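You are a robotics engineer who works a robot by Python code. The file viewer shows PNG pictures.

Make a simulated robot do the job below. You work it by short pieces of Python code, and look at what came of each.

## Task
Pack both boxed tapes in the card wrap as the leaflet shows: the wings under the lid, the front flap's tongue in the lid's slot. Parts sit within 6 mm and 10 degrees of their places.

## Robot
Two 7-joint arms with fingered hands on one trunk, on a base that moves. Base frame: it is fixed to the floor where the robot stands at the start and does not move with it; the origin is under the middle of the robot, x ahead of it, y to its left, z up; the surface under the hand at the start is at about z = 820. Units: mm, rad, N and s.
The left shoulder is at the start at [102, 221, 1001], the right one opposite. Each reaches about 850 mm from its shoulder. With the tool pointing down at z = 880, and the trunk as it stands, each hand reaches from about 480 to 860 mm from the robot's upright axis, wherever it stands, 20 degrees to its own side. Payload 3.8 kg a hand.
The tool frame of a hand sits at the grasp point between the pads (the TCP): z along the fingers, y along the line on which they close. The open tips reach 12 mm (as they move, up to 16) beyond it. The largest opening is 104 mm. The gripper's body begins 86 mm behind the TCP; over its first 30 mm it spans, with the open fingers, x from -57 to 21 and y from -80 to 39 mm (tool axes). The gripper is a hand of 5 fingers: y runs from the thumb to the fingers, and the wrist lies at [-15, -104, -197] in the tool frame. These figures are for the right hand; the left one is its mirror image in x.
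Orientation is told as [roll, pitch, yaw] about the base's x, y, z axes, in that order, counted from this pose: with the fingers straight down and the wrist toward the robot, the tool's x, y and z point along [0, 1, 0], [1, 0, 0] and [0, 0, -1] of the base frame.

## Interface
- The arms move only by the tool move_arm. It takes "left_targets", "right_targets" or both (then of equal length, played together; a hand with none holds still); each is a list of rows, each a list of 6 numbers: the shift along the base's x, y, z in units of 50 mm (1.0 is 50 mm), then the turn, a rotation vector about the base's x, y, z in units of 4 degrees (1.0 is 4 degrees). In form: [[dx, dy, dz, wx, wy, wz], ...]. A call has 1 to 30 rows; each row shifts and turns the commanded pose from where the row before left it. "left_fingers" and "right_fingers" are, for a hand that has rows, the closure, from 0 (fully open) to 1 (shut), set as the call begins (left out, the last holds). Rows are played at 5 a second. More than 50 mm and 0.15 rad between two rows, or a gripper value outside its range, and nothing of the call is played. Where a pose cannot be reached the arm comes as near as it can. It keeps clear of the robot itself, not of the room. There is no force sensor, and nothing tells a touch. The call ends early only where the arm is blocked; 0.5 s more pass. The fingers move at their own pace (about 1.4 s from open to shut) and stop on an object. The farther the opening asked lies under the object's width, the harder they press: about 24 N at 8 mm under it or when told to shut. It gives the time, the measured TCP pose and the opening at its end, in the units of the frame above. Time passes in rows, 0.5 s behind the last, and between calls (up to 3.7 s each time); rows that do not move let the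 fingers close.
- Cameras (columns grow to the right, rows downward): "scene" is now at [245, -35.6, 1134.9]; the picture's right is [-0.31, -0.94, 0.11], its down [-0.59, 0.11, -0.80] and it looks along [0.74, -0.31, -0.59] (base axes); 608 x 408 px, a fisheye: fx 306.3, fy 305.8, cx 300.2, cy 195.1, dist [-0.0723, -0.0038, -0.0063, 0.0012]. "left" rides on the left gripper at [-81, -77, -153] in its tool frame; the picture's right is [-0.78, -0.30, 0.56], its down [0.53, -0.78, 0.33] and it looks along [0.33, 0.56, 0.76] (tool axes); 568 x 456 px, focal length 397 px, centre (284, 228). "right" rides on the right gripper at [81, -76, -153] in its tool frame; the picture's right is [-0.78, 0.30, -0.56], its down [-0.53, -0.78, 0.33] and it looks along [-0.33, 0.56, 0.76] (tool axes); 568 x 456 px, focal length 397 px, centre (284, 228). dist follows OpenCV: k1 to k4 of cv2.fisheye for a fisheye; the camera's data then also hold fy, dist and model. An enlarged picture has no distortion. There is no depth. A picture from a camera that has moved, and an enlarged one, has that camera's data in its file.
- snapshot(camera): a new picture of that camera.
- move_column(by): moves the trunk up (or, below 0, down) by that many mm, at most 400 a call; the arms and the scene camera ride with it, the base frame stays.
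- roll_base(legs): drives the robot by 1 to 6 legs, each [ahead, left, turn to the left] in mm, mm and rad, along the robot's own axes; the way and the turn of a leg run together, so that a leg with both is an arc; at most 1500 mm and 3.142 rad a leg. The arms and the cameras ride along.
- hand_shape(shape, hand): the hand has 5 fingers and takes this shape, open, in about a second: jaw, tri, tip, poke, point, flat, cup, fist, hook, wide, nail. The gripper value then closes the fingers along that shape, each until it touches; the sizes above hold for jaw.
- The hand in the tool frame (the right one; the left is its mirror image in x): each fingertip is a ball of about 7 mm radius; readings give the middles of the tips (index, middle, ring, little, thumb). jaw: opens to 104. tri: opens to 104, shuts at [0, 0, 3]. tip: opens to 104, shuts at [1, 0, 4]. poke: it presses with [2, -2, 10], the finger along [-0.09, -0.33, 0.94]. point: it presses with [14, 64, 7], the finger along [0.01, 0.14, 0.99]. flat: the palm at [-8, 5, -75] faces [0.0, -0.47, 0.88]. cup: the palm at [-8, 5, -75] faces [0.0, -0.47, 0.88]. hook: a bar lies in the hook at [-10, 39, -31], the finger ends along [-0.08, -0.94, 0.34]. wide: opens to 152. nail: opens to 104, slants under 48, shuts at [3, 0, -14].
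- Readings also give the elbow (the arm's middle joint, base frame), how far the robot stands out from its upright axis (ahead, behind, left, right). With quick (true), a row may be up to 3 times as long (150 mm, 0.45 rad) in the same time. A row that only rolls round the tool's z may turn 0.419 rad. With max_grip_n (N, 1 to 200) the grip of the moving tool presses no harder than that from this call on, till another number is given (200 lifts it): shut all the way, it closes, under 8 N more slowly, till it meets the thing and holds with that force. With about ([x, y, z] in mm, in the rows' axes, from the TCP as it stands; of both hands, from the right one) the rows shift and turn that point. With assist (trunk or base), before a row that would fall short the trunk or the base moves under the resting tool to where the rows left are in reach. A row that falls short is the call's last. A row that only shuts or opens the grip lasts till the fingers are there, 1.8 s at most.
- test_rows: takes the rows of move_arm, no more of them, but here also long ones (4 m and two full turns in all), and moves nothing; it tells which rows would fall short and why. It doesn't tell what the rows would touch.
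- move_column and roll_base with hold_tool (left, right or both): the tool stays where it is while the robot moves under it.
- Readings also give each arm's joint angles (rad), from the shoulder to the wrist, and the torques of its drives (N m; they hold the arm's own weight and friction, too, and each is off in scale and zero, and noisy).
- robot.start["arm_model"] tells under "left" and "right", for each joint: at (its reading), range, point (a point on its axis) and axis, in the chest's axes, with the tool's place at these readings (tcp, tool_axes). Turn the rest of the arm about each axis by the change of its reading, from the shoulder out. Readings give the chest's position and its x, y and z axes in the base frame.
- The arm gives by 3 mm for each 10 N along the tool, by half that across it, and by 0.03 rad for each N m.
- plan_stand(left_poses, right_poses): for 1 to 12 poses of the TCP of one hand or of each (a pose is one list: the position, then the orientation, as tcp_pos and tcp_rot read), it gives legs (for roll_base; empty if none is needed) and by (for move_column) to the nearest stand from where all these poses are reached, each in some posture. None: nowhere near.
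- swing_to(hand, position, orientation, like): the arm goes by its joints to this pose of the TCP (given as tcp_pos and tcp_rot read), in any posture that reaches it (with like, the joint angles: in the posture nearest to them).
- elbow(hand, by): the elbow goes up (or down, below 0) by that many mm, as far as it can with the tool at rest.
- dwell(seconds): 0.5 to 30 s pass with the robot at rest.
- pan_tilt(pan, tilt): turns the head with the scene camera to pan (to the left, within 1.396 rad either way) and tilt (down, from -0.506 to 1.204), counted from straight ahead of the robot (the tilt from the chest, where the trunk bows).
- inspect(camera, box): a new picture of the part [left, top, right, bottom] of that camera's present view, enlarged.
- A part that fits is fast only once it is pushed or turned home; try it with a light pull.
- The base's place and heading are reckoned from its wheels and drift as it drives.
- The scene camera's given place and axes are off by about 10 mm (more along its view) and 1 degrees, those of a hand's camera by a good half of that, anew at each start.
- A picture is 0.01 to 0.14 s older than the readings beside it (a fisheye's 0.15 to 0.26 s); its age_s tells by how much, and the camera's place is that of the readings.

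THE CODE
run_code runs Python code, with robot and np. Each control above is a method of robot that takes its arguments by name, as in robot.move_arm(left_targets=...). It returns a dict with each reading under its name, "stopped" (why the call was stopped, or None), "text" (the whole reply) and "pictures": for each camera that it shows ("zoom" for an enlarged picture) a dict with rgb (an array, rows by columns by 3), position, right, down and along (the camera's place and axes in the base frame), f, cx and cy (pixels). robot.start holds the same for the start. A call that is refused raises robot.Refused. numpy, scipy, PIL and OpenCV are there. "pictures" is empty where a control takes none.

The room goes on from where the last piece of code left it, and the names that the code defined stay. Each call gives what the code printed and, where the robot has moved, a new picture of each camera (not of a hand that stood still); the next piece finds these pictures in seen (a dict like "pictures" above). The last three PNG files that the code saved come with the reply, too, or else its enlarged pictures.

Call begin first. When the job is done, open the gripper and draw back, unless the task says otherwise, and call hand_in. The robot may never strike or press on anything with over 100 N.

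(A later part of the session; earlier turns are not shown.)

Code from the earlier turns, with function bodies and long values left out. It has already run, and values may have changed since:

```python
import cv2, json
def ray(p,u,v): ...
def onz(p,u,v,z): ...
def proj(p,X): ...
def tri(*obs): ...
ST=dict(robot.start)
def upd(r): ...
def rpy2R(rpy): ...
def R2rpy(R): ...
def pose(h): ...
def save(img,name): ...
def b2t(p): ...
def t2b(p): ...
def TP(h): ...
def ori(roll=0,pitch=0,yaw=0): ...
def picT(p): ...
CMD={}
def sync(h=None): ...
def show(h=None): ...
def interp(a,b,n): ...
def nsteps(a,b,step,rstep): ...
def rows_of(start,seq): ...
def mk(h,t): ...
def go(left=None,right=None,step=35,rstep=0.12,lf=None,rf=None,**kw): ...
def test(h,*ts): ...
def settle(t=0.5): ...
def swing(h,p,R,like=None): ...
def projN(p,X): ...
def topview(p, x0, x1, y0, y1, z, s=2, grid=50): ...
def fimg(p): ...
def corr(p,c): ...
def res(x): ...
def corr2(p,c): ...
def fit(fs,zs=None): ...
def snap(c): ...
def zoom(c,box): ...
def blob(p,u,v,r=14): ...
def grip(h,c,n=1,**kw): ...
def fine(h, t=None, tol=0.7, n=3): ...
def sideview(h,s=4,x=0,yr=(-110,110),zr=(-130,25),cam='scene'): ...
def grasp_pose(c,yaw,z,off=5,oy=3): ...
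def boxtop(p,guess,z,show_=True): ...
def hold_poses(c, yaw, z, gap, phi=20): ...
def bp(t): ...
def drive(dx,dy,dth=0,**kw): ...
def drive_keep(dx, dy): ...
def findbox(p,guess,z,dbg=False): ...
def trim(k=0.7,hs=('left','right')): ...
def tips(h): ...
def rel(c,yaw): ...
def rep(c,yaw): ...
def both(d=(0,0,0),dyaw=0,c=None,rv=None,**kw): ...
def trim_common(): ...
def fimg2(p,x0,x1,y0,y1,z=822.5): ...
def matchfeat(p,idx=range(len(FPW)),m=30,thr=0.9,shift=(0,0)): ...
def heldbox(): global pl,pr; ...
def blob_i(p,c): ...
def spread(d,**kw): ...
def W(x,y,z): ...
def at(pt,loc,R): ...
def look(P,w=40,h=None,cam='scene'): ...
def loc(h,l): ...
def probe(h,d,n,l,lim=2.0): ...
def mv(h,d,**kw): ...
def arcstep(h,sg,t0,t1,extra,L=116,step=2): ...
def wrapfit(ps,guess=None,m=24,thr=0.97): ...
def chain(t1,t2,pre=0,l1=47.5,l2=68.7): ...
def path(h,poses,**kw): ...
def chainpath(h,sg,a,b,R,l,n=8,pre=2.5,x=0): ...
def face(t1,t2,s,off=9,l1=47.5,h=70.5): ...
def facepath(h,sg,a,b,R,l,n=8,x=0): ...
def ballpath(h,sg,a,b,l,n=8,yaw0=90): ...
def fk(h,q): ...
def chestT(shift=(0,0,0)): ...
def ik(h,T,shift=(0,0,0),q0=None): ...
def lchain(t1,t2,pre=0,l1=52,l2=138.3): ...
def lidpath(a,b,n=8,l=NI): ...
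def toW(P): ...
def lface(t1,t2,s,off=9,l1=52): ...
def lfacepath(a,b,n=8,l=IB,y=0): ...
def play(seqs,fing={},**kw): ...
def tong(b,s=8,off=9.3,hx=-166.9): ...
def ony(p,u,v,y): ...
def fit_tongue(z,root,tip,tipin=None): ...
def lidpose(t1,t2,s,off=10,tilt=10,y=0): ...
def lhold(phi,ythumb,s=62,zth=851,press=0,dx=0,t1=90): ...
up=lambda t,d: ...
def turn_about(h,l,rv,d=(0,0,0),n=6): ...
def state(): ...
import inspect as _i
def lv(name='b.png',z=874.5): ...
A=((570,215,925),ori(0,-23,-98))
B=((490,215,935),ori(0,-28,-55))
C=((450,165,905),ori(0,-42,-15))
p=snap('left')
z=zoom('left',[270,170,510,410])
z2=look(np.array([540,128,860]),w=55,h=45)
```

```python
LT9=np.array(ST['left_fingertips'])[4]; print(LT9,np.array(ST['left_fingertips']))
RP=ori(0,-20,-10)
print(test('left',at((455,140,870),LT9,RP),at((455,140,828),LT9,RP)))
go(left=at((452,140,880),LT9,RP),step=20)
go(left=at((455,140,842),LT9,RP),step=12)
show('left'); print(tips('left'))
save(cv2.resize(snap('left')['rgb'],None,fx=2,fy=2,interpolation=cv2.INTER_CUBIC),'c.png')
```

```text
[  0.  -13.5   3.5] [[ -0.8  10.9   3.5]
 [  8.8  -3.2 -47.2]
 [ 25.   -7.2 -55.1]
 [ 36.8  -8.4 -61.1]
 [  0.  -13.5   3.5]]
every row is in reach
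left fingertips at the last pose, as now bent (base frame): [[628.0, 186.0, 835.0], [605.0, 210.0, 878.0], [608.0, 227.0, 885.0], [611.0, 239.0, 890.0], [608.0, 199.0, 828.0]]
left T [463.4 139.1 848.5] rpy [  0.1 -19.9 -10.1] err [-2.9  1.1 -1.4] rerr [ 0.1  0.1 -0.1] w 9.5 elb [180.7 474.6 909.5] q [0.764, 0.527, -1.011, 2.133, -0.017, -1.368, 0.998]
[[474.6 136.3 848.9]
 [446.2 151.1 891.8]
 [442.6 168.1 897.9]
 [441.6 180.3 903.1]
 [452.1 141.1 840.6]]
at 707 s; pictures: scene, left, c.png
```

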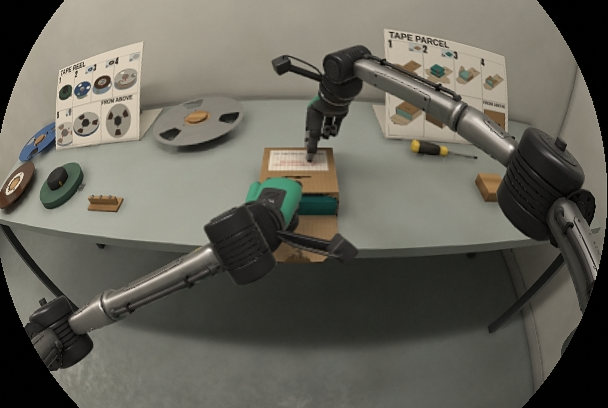

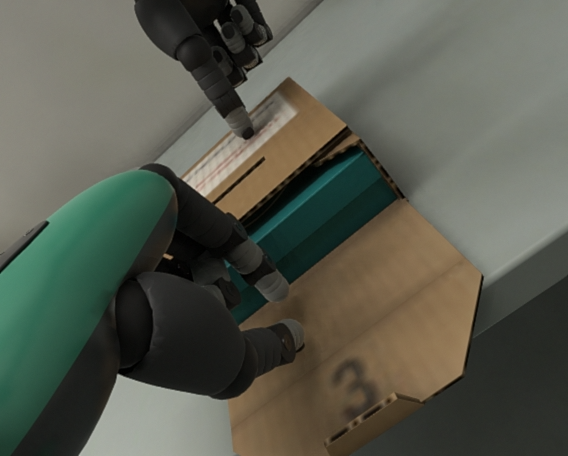

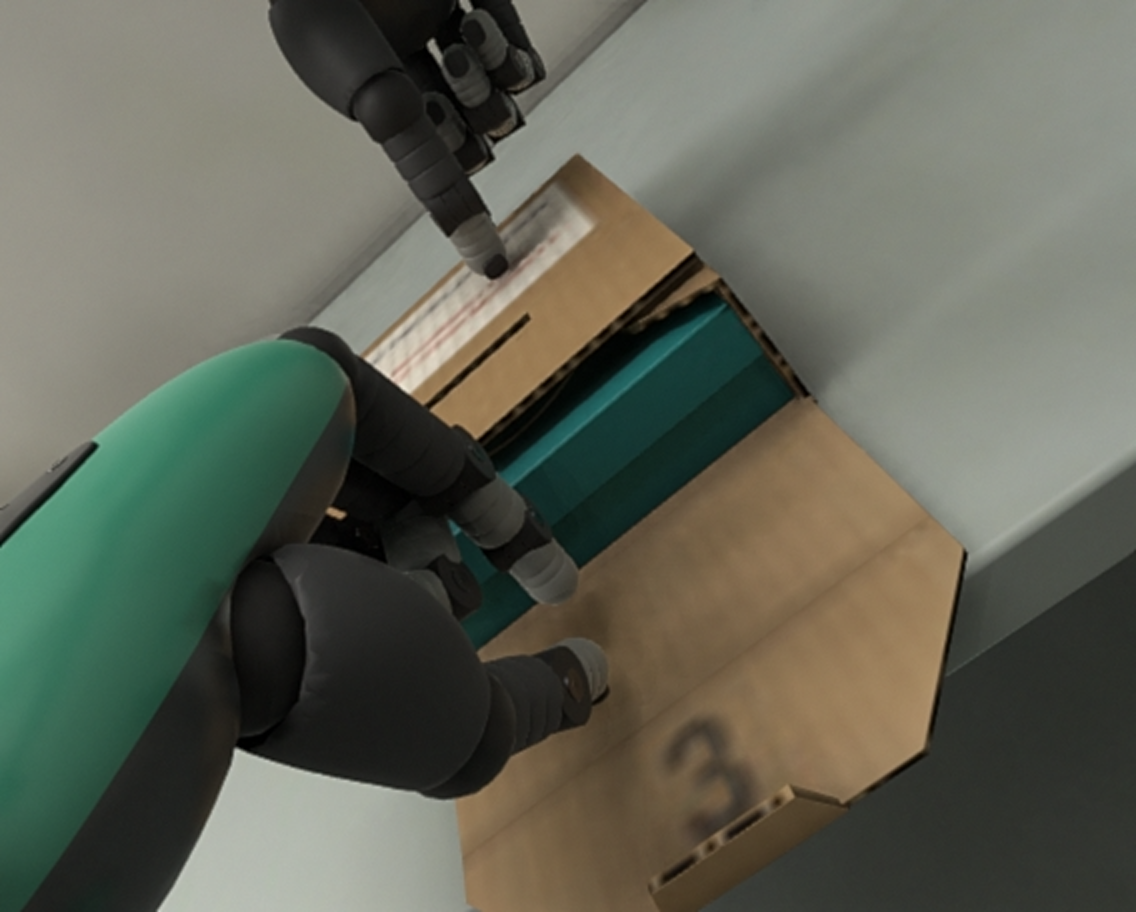

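```python
go(left=at((462,134,834),LT9,RP),step=6)
probe('left',(0,0,-2),5,LT9,lim=2.8)
show('left'); print(tips('left')[[0,4]])
z0=look(np.array([510,62,870]),w=45,cam='left'); save(z0['rgb'],'a.png')
for i in range(3):
    mv('right',(-2,0,0))
    print(tips('right')[[0,4]].ravel(),np.array(ST['right_fingertips'])[[0,4]].ravel(),np.array(ST['right_joint torques']),TP('right')[0]-CMD['right'][0],tips('left')[4])
z1=look(np.array([510,62,870]),w=45,cam='left'); save(z1['rgb'],'b.png')
```

```text
[462. 134. 832.] [459.6 135.7 832.6] 0.6 [ -0.8  10.9   3.5   0.  -13.5   3.5] [13.9  0.9  2.9  5.8 -0.5  0.4 -0. ]
[462. 134. 830.] [459.6 135.5 832.3] 2.3 [ -0.8  10.9   3.5   0.  -13.5   3.5] [12.5  1.4  2.5  4.4 -0.3  0.4 -0.1]
[462. 134. 828.] [459.9 133.7 830.7] 2.7 [ -0.8  10.9   3.5   0.  -11.8   2.1] [11.4  1.2  1.9  3.4 -0.2  0.4  0. ]
[462. 134. 826.] [459.6 133.6 830.4] 4.4 [ -0.8  10.9   3.5  -0.4 -11.1   1.5] [9.7 1.7 1.4 2.1 0.3 0.1 0. ]
left T [470.9 131.6 838.3] rpy [ -0.1 -20.1 -10.1] err [-2.4 -0.4  4.4] rerr [-0.1 -0.1 -0.2] w 11.5 elb [179.9 470.1 903.1] q [0.759, 0.504, -1.021, 2.086, -0.038, -1.335, 1.004]
[[482.  128.8 838.8]
 [461.1 133.  833.1]]
[655.4 106.9 867.6 601.5 105.5 881.8] [ -0.2  27.8   4.    0.3 -28.    3. ] [15.5 -1.6  4.7  2.5  0.4  0.  -0. ] [ 1.  -1.4  1.1] [460.9 134.6 832.8]
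[652.4 106.9 869.3 598.  105.  882.7] [ -0.3  27.3   2.9  -0.4 -28.7   2.8] [15.6 -1.3  4.5  1.1  0.1 -0.1 -0.1] [ 0.1 -1.1  1.7] [461.3 135.2 832.4]
[648.7 108.9 868.5 595.2 105.3 883.3] [  1.3  26.9   4.7  -0.4 -28.7   2.8] [15.1 -1.1  4.3  1.9  0.2 -0.1 -0.1] [-0.7 -0.9  2.3] [460.1 134.2 831.8]
at 712 s; pictures: scene, right, left, a.png, b.png
```

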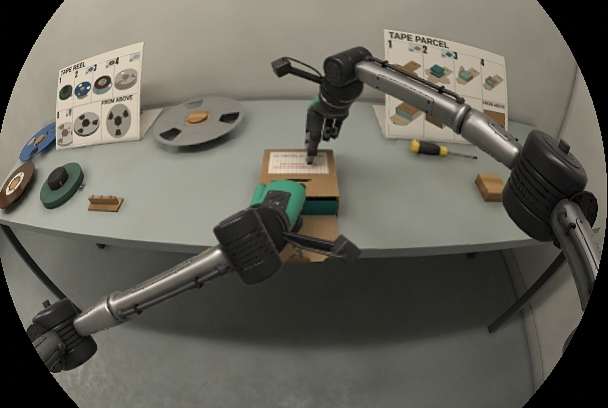

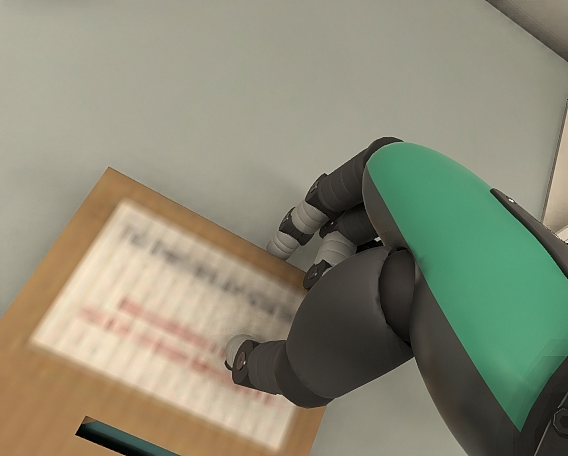

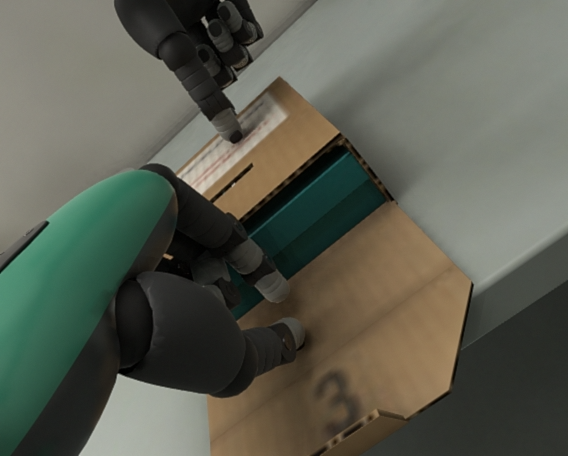

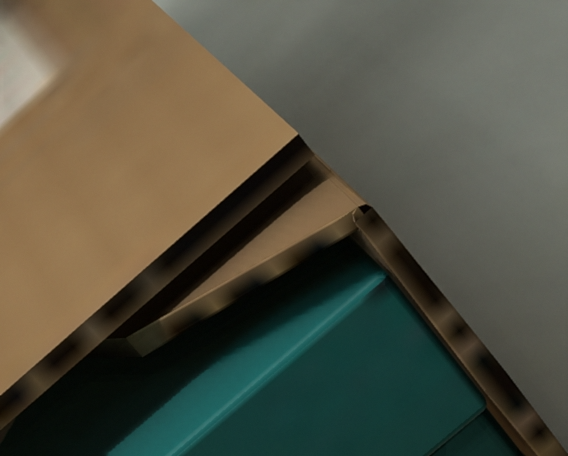

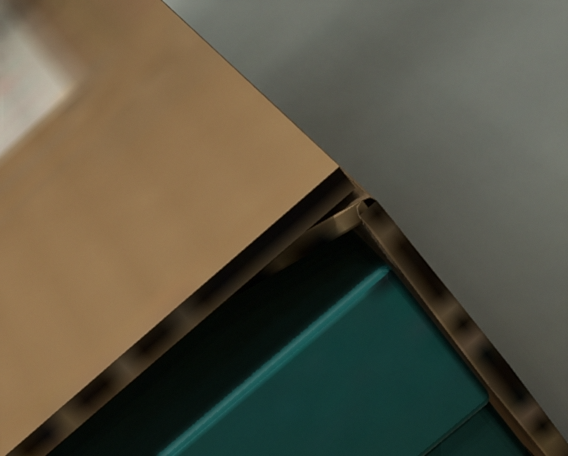

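```python
zs=look(np.array([505,66,865]),w=16); save(zs['rgb'],'a.png')
z1=look(np.array([505,60,855]),w=60,cam='left'); save(z1['rgb'],'b.png')
p=snap('right'); save(topview(p,500,690,40,220,874.5,s=4,grid=10),'c.png')
print(z1['position'],zs['position'])
```

```text
[333.2  67.6 961.6] [ 128.7  127.9 1245.9]
at 712 s; pictures: a.png, b.png, c.png
```

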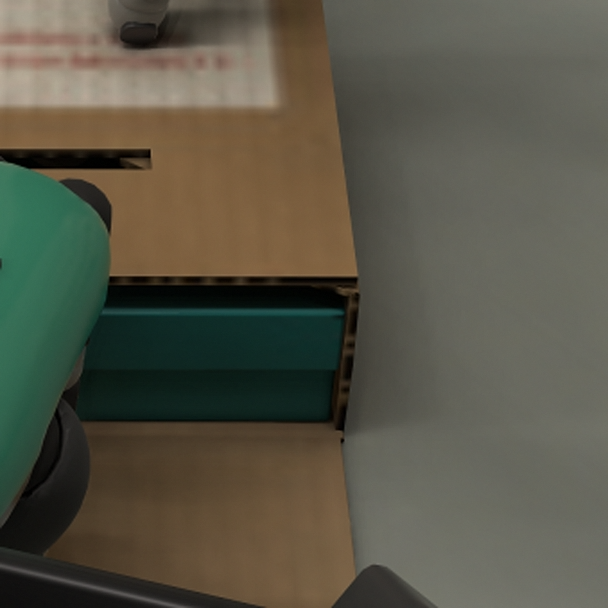

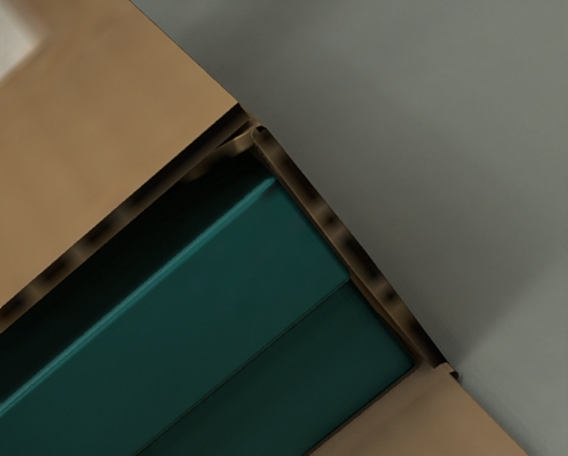

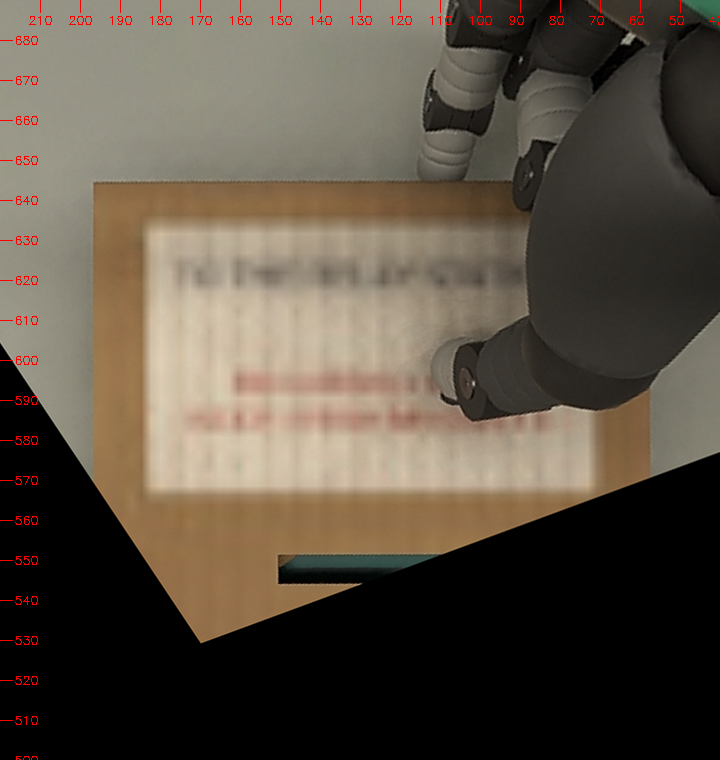

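```python
WC=np.array([571.0,126.5]); WY=0.3
mv('left',(0,0,8),step=4)
mv('left',(-5,10,30),step=15)
grip('left',0.6,1); settle(0.5)
LT6=np.array(ST['left_fingertips'])[4]; print(np.array(ST['left_fingertips']))
RF=ori(0,-25,WY)
def arc1(th,r=87,off=8.5,y=30):
    t=np.radians(th); return W(-69.75-r*np.cos(t)-off*np.sin(t),y,821+r*np.sin(t)-off*np.cos(t))
def arc2(ph,r=32,off=8.5,y=30,th=90):
    t=np.radians(th); f=np.radians(ph)
    return W(-69.75-55*np.cos(t)+r*np.cos(f)-off*np.sin(f),y,821+55*np.sin(t)+r*np.sin(f)+off*np.cos(f))
print(test('left',at(W(-188,30,865),LT6,RF),at(W(-188,30,806),LT6,RF),at(W(-158,30,806),LT6,RF),at(arc1(45),LT6,RF),at(arc1(90),LT6,RF),at(arc2(45),LT6,RF),at(arc2(0),LT6,RF)))
show()
p=snap('left'); save(topview(p,380,560,40,220,821,s=4,grid=10),'a.png')
```

```text
[[ -0.9  27.9   4.6]
 [  9.2  -4.2 -46.8]
 [ 25.   -7.2 -55.1]
 [ 36.8  -8.4 -61.1]
 [  0.3 -29.5   2.8]]
every row is in reach
left fingertips at the last pose, as now bent (base frame): [[736.0, 171.0, 907.0], [691.0, 196.0, 940.0], [691.0, 213.0, 946.0], [691.0, 226.0, 951.0], [687.0, 188.0, 884.0]]
left T [465.1 141.3 871.6] rpy [  0.2 -20.1 -10.1] err [-3.2 -0.7 -0.3] rerr [ 0.1 -0.1 -0.1] w 39.5 elb [187.6 474.5 912. ] q [0.798, 0.529, -0.984, 2.162, 0.031, -1.412, 0.976]
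right T [625.4 105.7 878.7] rpy [11.8 14.   1.9] err [ 1.  -1.2  1.8] rerr [ 0.  -0.   0.4] w 42.2 elb [ 300.  -140.  1087.3] q [1.627, 0.253, -1.452, 0.974, 1.297, -1.155, 0.787]
at 716 s; pictures: scene, left, a.png
```

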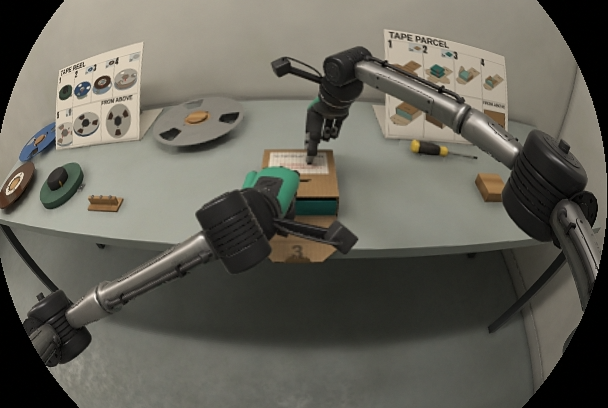

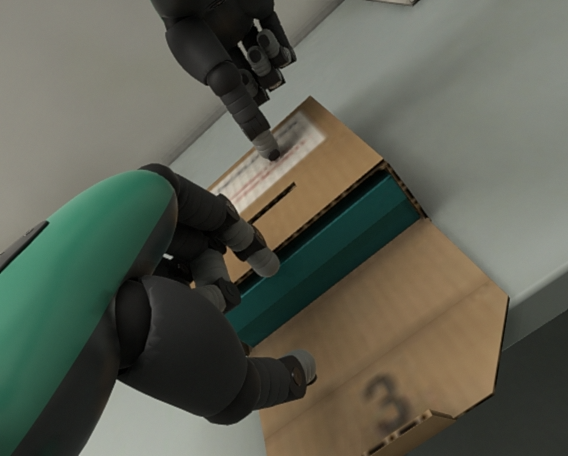

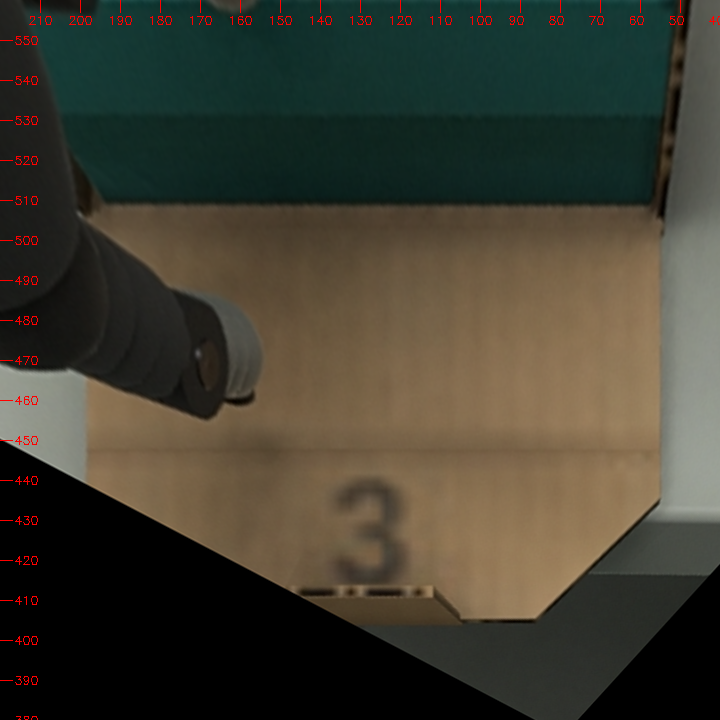

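```python
go(left=at(W(-186,31,865),LT6,RF),step=25)
go(left=at(W(-186,31,825),LT6,RF),step=14)
show('left'); print(toW(tips('left')[0]),toW(tips('left')[4]))
save(cv2.resize(snap('left')['rgb'],None,fx=2,fy=2,interpolation=cv2.INTER_CUBIC),'a.png')
```

```text
left T [407.7 157.6 838.7] rpy [ -0.2 -24.9   0.4] err [-2.7  1.2 -1.3] rerr [-0.2  0.1  0. ] w 39.5 elb [150.4 479.1 891. ] q [0.642, 0.559, -1.138, 2.285, -0.351, -1.56, 1.203]
[-135.9   31.1  846.3] [-188.8   32.2  823.7]
at 718 s; pictures: scene, left, a.png
```

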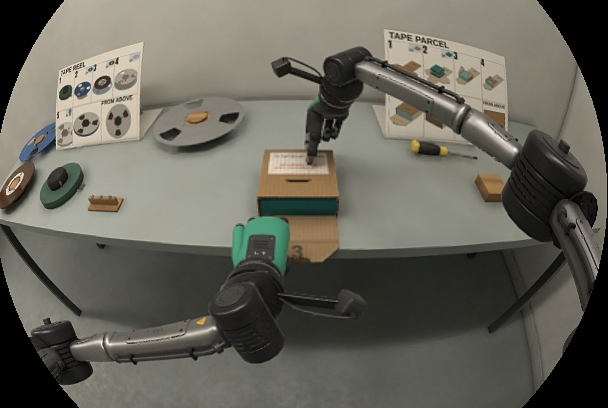

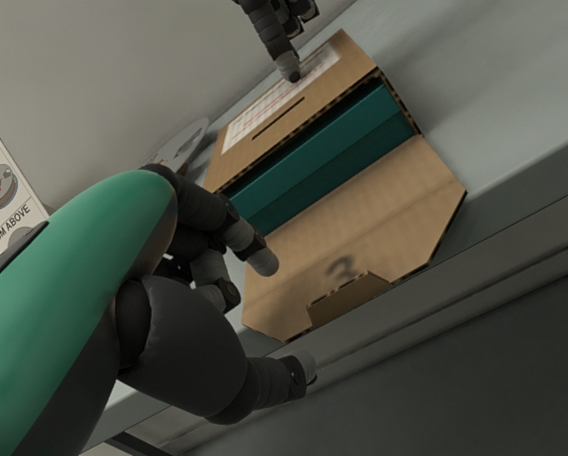

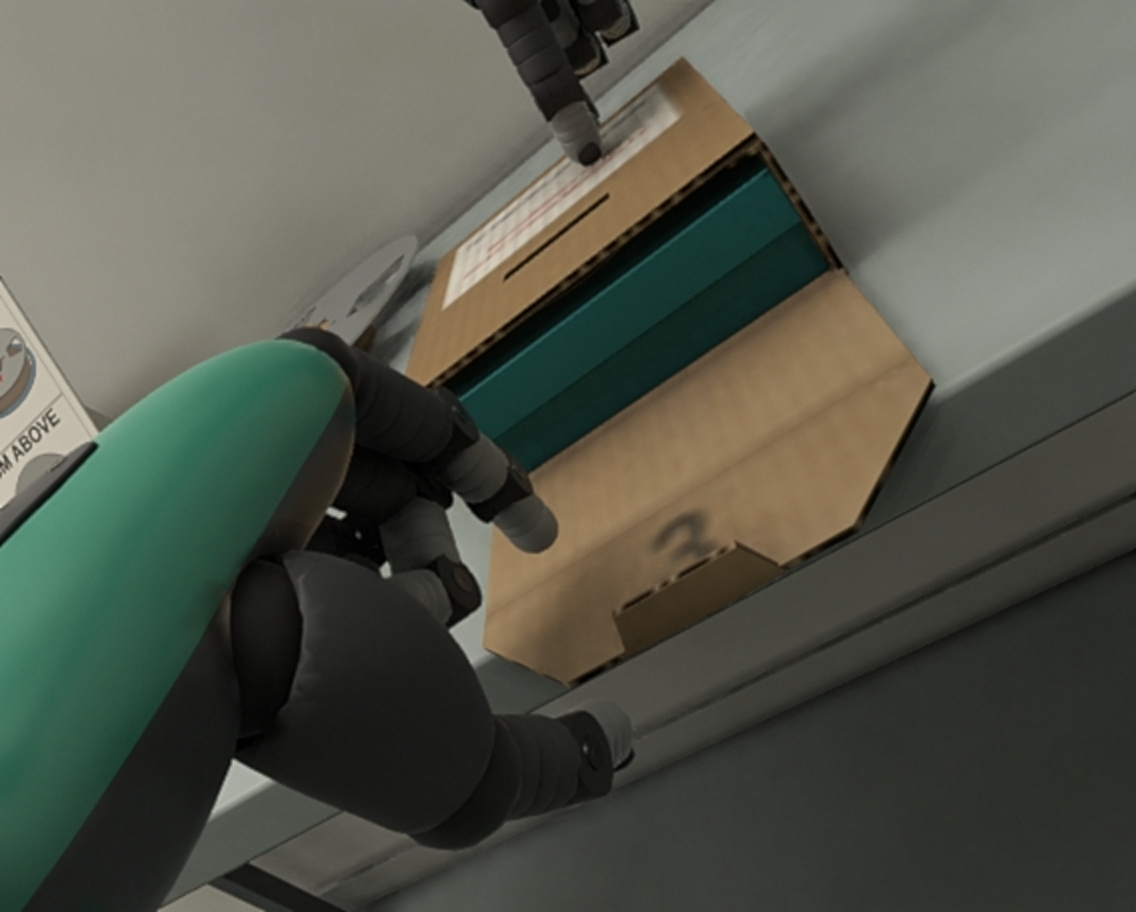

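```python
RF2=ori(0,-32,WY)
print(test('left',at(W(-183,30,809),LT6,RF2),at(W(-157,30,809),LT6,RF2)))
go(left=at(W(-182,30,824),LT6,RF2),step=14)
go(left=at(W(-182,30,810),LT6,RF2),step=8)
print(toW(tips('left')[0]),toW(tips('left')[4]))
go(left=at(W(-156,30,809.5),LT6,RF2),step=7)
show('left'); print(toW(tips('left')[0]),toW(tips('left')[4]))
save(cv2.resize(snap('left')['rgb'],None,fx=2,fy=2,interpolation=cv2.INTER_CUBIC),'a.png')
```

```text
every row is in reach
left fingertips at the last pose, as now bent (base frame): [[620.0, 211.0, 838.0], [572.0, 237.0, 864.0], [570.0, 254.0, 869.0], [571.0, 267.0, 874.0], [574.0, 227.0, 808.0]]
[-134.2   28.6  837.5] [-183.9   29.7  808.7]
left T [435.2 156.9 827.3] rpy [ -0.1 -31.9   0.5] err [-3.2  1.4 -0.2] rerr [-0.1  0.1  0.1] w 40.6 elb [150.9 480.8 891.1] q [0.651, 0.567, -1.185, 2.185, -0.49, -1.442, 1.29]
[-109.5   30.3  838.1] [-159.4   31.   809.1]
at 721 s; pictures: scene, left, a.png
```

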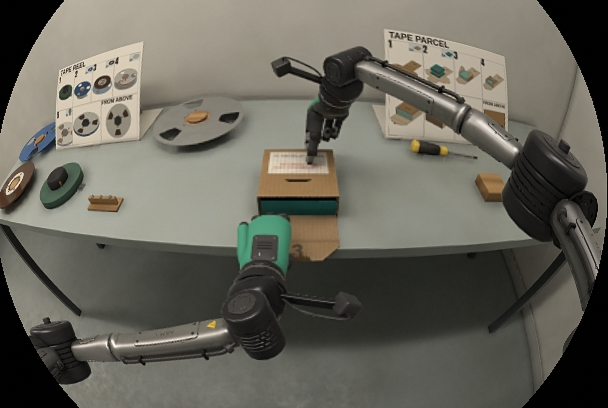

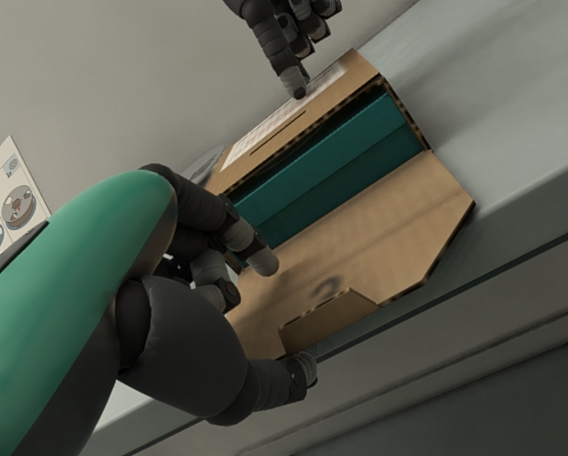

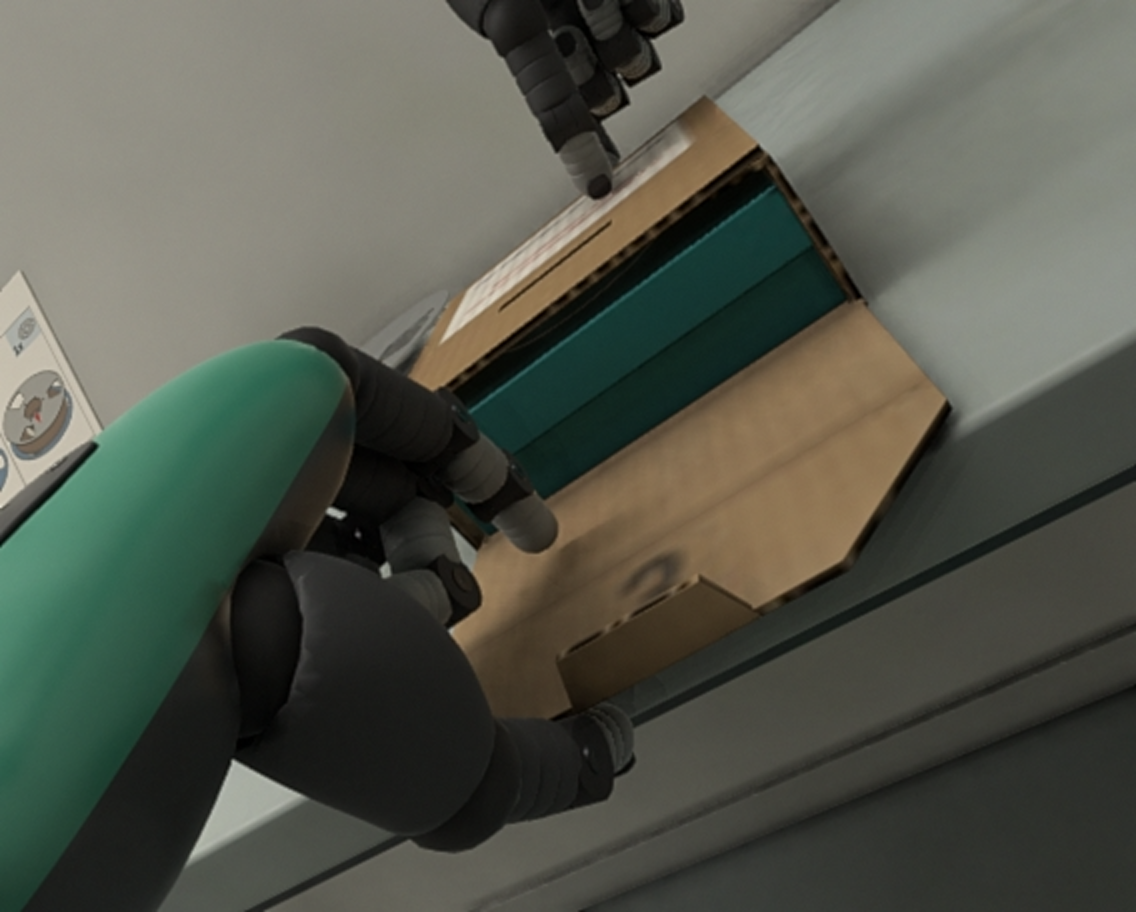

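```python
path('left',[at(arc1(t,r=r),LT6,RF2) for t,r in [(2,85),(6,84),(10,82),(15,82),(20,82),(25,82),(30,82),(35,82),(40,82)]])
show(); print(toW(tips('left')[0]),toW(tips('left')[4]))
save(cv2.resize(snap('left')['rgb'],None,fx=2,fy=2,interpolation=cv2.INTER_CUBIC),'a.png')
```

```text
left T [453.  155.5 883.4] rpy [ -0.1 -31.9   0.5] err [-3.4 -0.1 -1.8] rerr [-0.1  0.1  0.1] w 41.4 elb [177.  469.6 906. ] q [0.745, 0.532, -1.098, 2.234, -0.351, -1.515, 1.175]
right T [625.7 105.7 879. ] rpy [11.8 14.1  1.9] err [ 1.3 -1.2  2.1] rerr [0.  0.1 0.4] w 40.6 elb [ 300.  -140.  1087.3] q [1.628, 0.253, -1.45, 0.972, 1.3, -1.159, 0.785]
[-91.8  28.7 894.2] [-140.9   29.3  865.2]
at 723 s; pictures: scene, left, a.png
```

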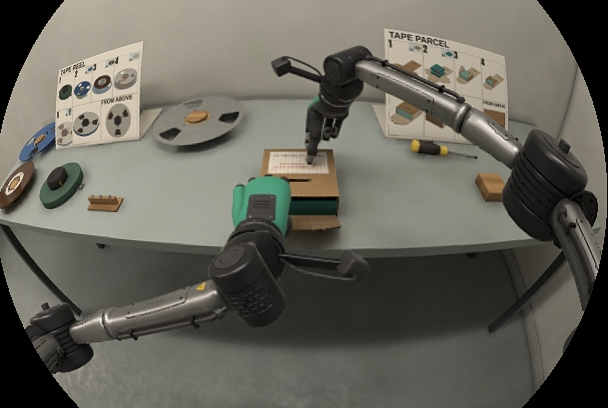

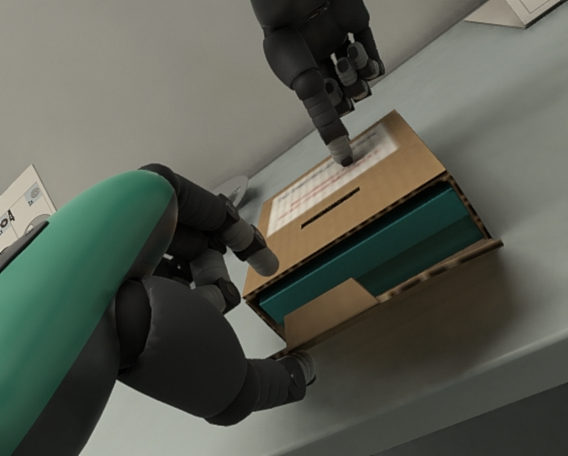

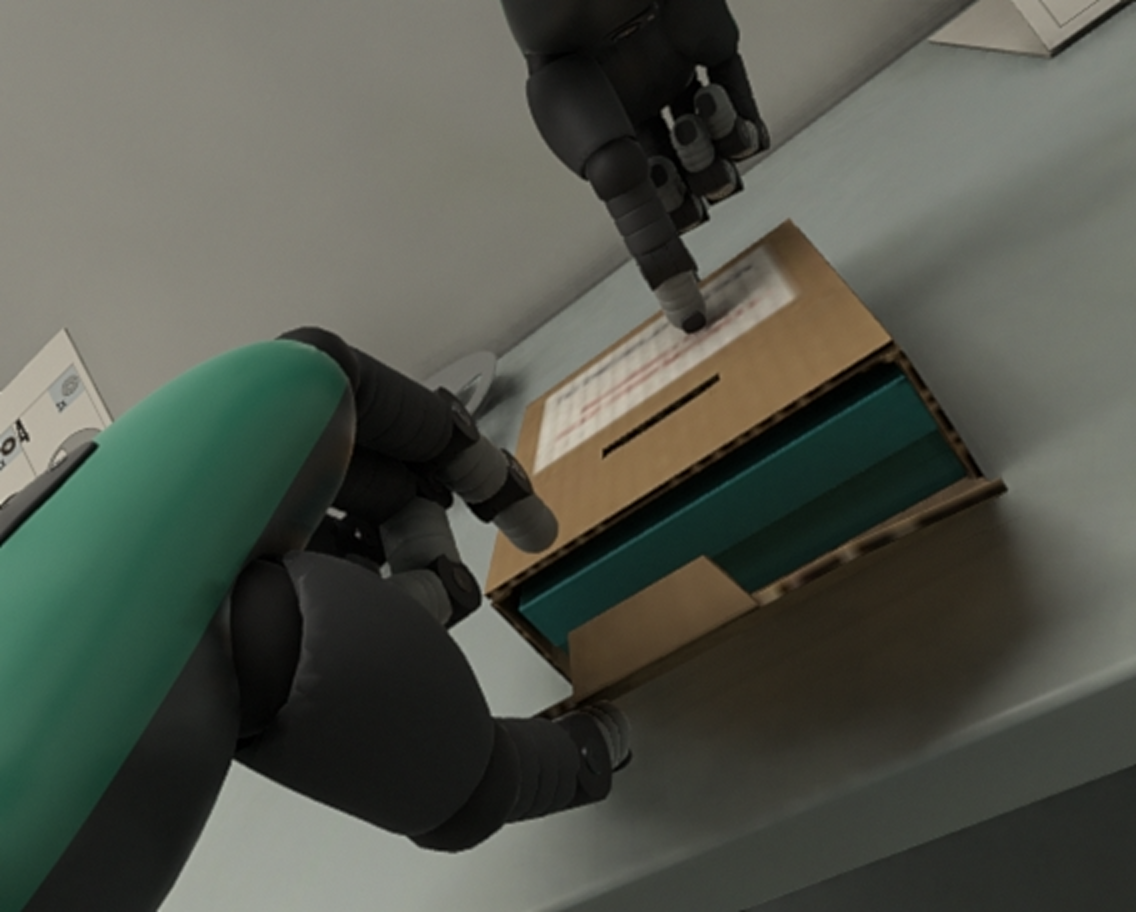

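```python
path('left',[at(arc1(t,r=r),LT6,RF2) for t,r in [(45,82),(50,82.5),(55,83),(60,83.5),(65,84),(70,84.5),(75,85),(80,85.5),(85,86)]])
show(); print(toW(tips('left')[0]),toW(tips('left')[4]))
save(cv2.resize(snap('left')['rgb'],None,fx=2,fy=2,interpolation=cv2.INTER_CUBIC),'a.png')
save(cv2.resize(snap('right')['rgb'],None,fx=2,fy=2,interpolation=cv2.INTER_CUBIC),'b.png')
```

```text
left T [506.5 157.1 922.5] rpy [ -0.1 -31.9   0.5] err [-2.1  1.2 -1.4] rerr [-0.1  0.1  0.1] w 40.9 elb [206.  459.1 922.4] q [0.866, 0.476, -1.002, 2.121, -0.202, -1.48, 1.089]
right T [625.7 105.6 879. ] rpy [11.8 14.   1.9] err [ 1.3 -1.3  2.1] rerr [ 0.  -0.   0.4] w 40.4 elb [ 300.  -140.  1087.3] q [1.627, 0.253, -1.45, 0.972, 1.299, -1.157, 0.787]
[-38.2  30.1 933.3] [-86.7  31.  906.1]
at 726 s; pictures: scene, left, a.png, b.png
```

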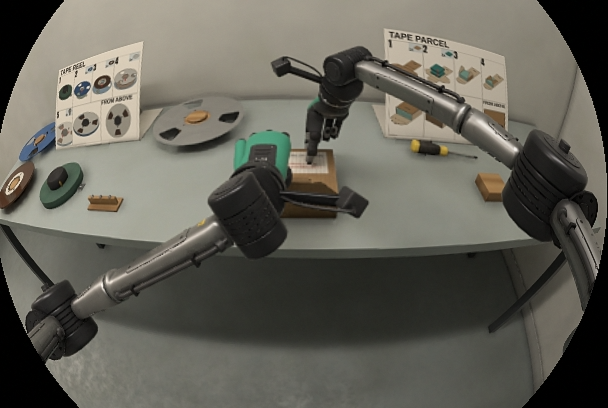

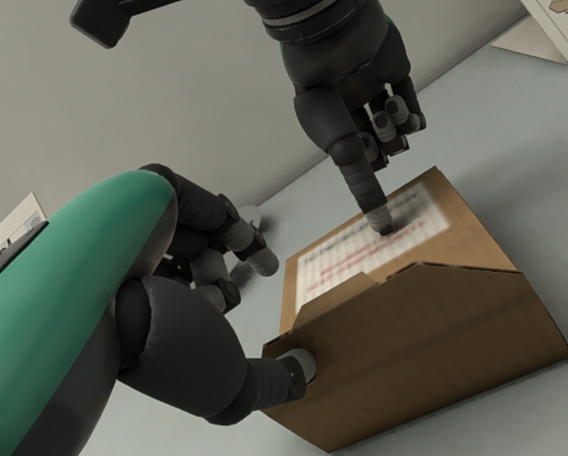

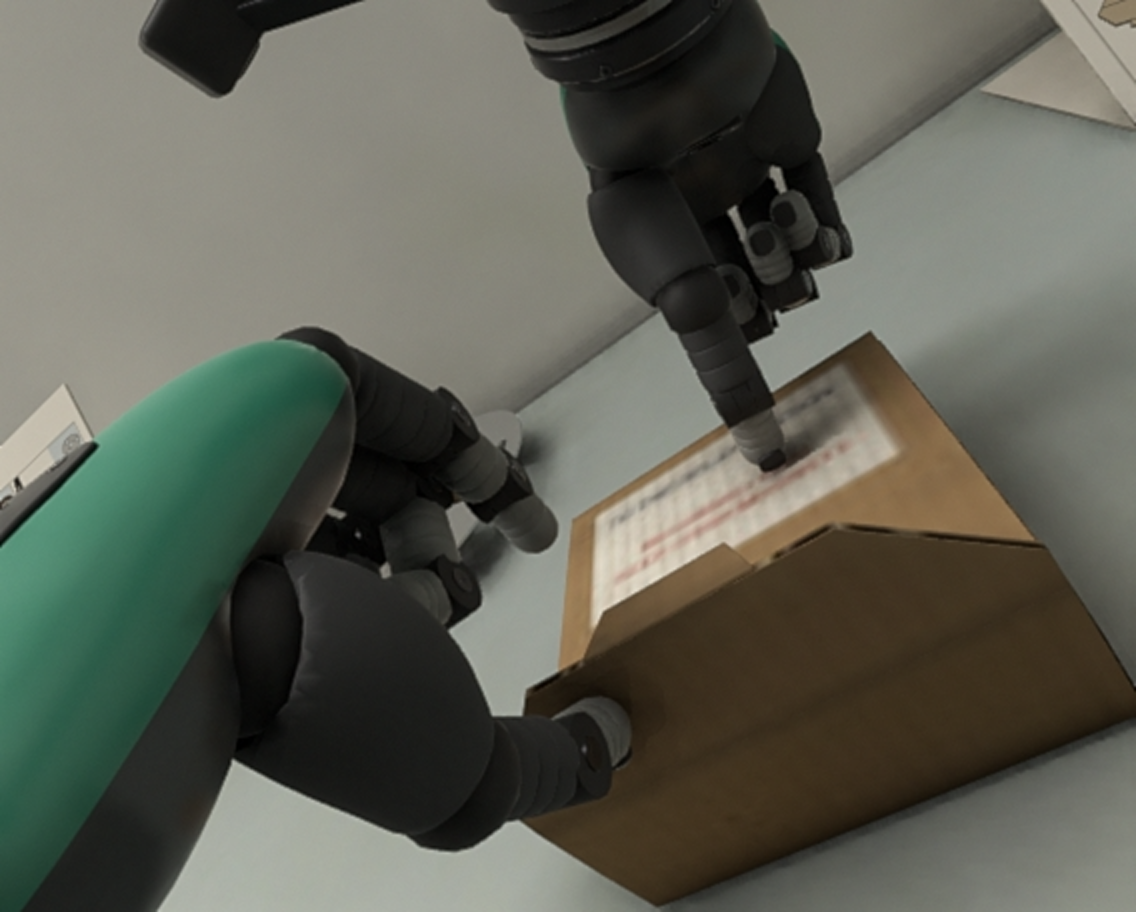

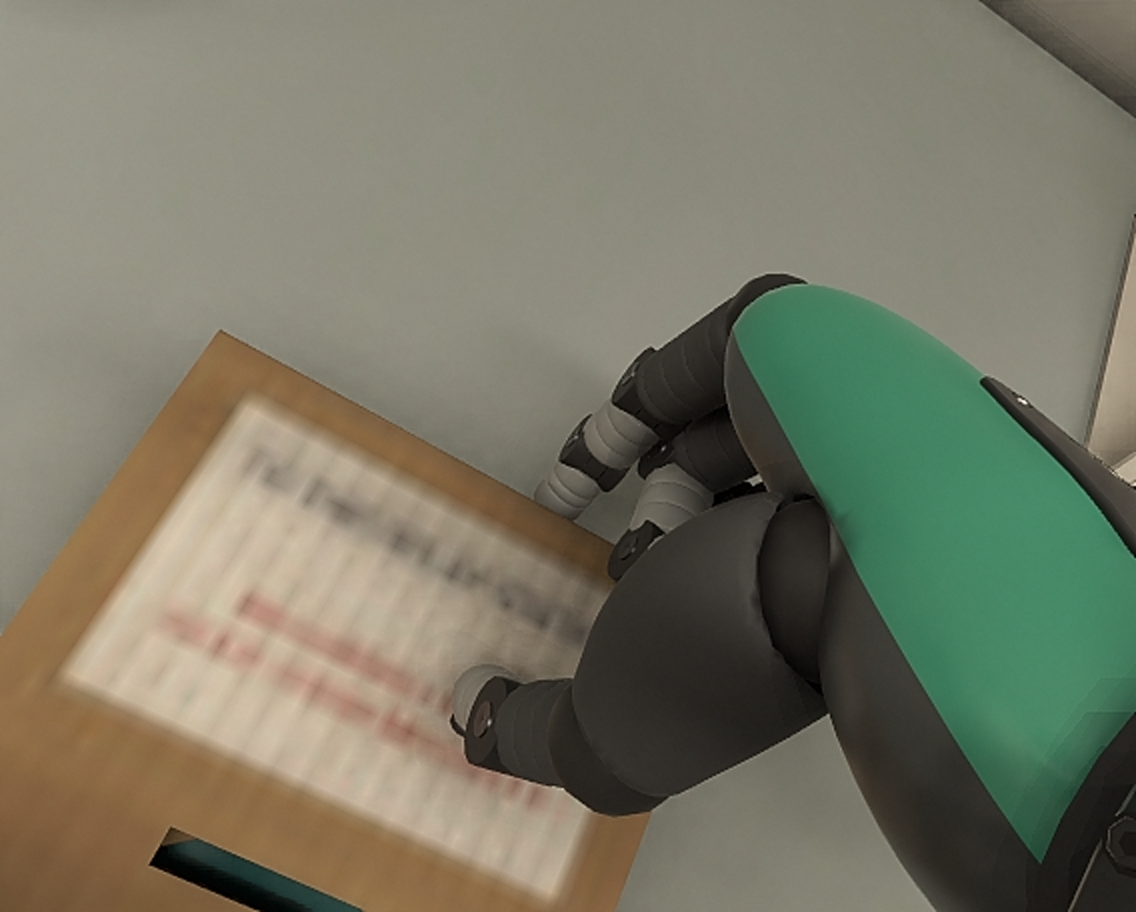

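```python
OFS=np.array([2.0,0,1.0])
def a2(ph,r=31,pit=None,th=90,y=30,off=8.5):
    pit=np.interp(ph,[20,80],[-24,-32]) if pit is None else pit
    return at(arc2(ph,r=r,th=th,y=y,off=off)+OFS,LT6,ori(0,pit,WY))
path('left',[a2(90,th=87),a2(90),a2(82),a2(74),a2(66),a2(58),a2(50),a2(45)])
show(); print(toW(tips('left')[0]),toW(tips('left')[4]),arc2(45,r=31)-W(0,0,0), toW(tips('right')[0]))
save(cv2.resize(snap('left')['rgb'],None,fx=2,fy=2,interpolation=cv2.INTER_CUBIC),'a.png')
save(cv2.resize(snap('right')['rgb'],None,fx=2,fy=2,interpolation=cv2.INTER_CUBIC),'b.png')
```

```text
left T [539.2 157.8 922.8] rpy [  0.1 -27.    0.1] err [-4.7  1.8  1.8] rerr [ 0.   0.3 -0.2] w 42.9 elb [217.7 443.2 930. ] q [0.929, 0.422, -0.939, 1.983, -0.068, -1.449, 1.016]
right T [625.5 105.  880.1] rpy [11.9 13.6  1.6] err [ 1.  -1.9  3.2] rerr [ 0.1 -0.4  0.1] w 40.7 elb [ 300.  -140.  1087.3] q [1.628, 0.253, -1.452, 0.972, 1.295, -1.155, 0.787]
[ -4.7  30.5 931.4] [-56.8  32.6 906.7] [-54.   29.7 903.9] [ 82.6 -21.2 868.8]
at 728 s; pictures: scene, left, a.png, b.png
```

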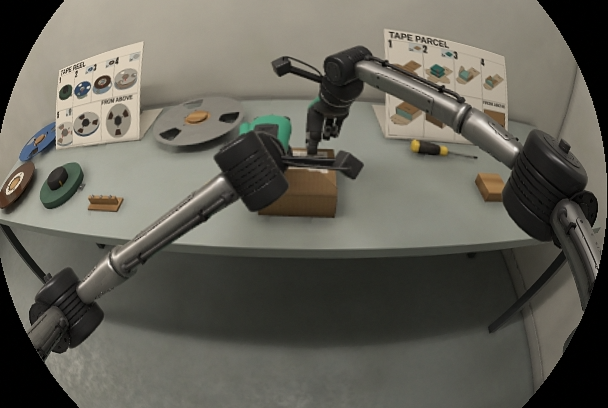

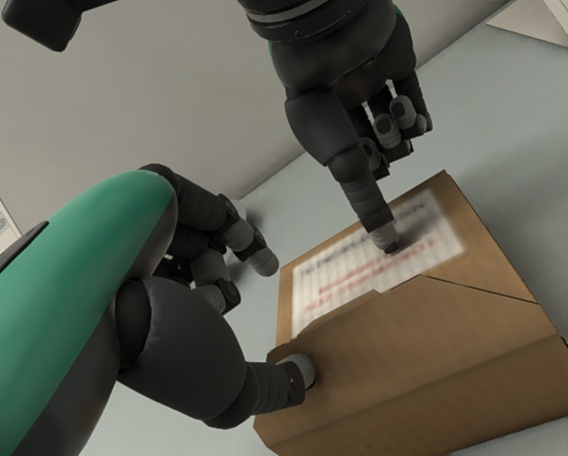

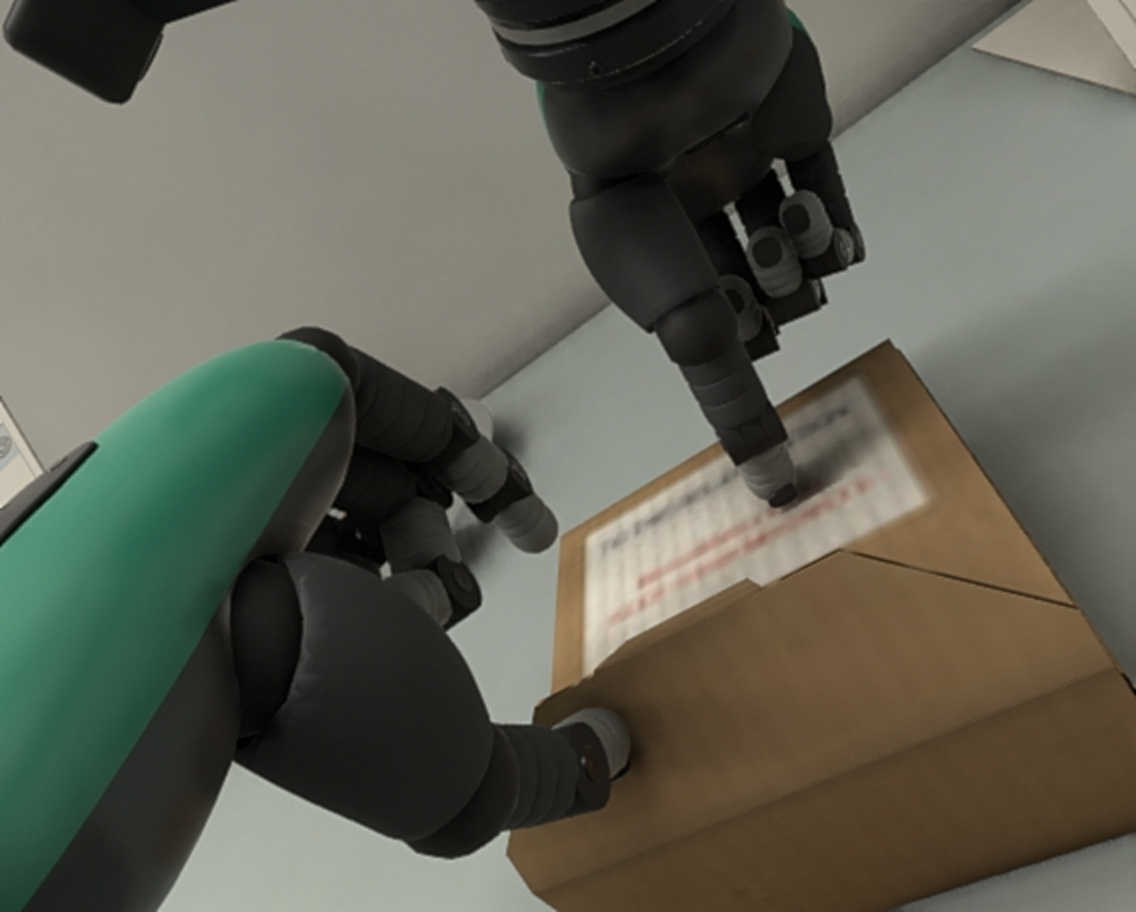

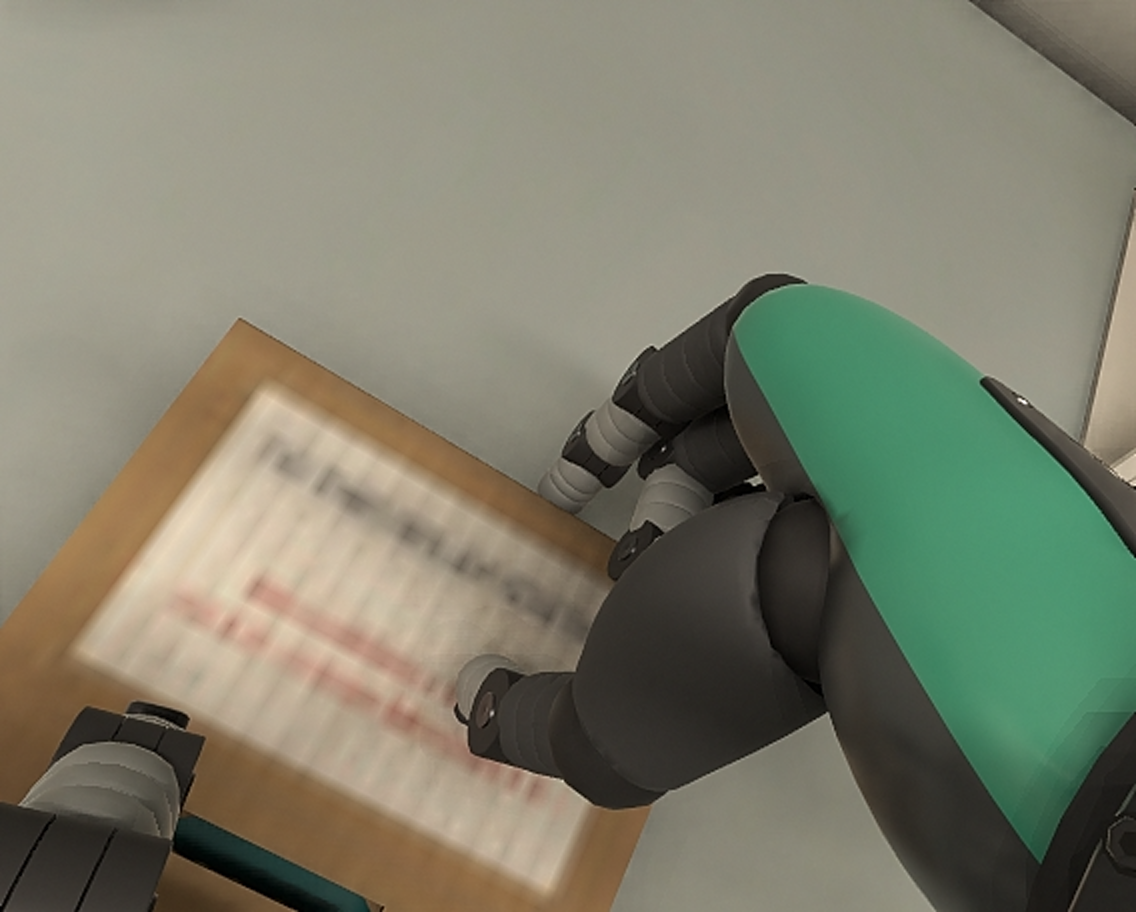

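```python
def rv(name='b.png',z=875):
    p=snap('right'); save(topview(p,510,660,50,210,z,s=5,grid=10),name); return p
rv('a.png')
OFS=np.array([4.0,-1,0.0])
path('left',[a2(40),a2(34),a2(28),a2(24)])
show(); print(toW(tips('left')[0]),toW(tips('left')[4]),arc2(24,r=31)-W(0,0,0), toW(tips('right')[0]))
rv('b.png')
save(cv2.resize(snap('left')['rgb'],None,fx=2,fy=2,interpolation=cv2.INTER_CUBIC),'c.png')
```

```text
left T [551.9 154.8 912.3] rpy [ -0.2 -24.1  -0. ] err [-3.8 -0.3  1.1] rerr [-0.2  0.4 -0.4] w 39.4 elb [227.7 438.4 930.7] q [0.946, 0.394, -0.923, 1.913, -0.014, -1.435, 0.99]
right T [625.6 104.8 880.1] rpy [11.7 13.7  1.5] err [ 1.2 -2.1  3.2] rerr [-0.  -0.3  0. ] w 40.6 elb [ 300.  -140.  1087.3] q [1.628, 0.253, -1.452, 0.972, 1.295, -1.155, 0.789]
[  8.4  27.4 919.5] [-40.1  25.9 899.7] [-45.   29.8 896.4] [ 82.7 -21.4 868.8]
at 729 s; pictures: scene, left, a.png, b.png, c.png
```

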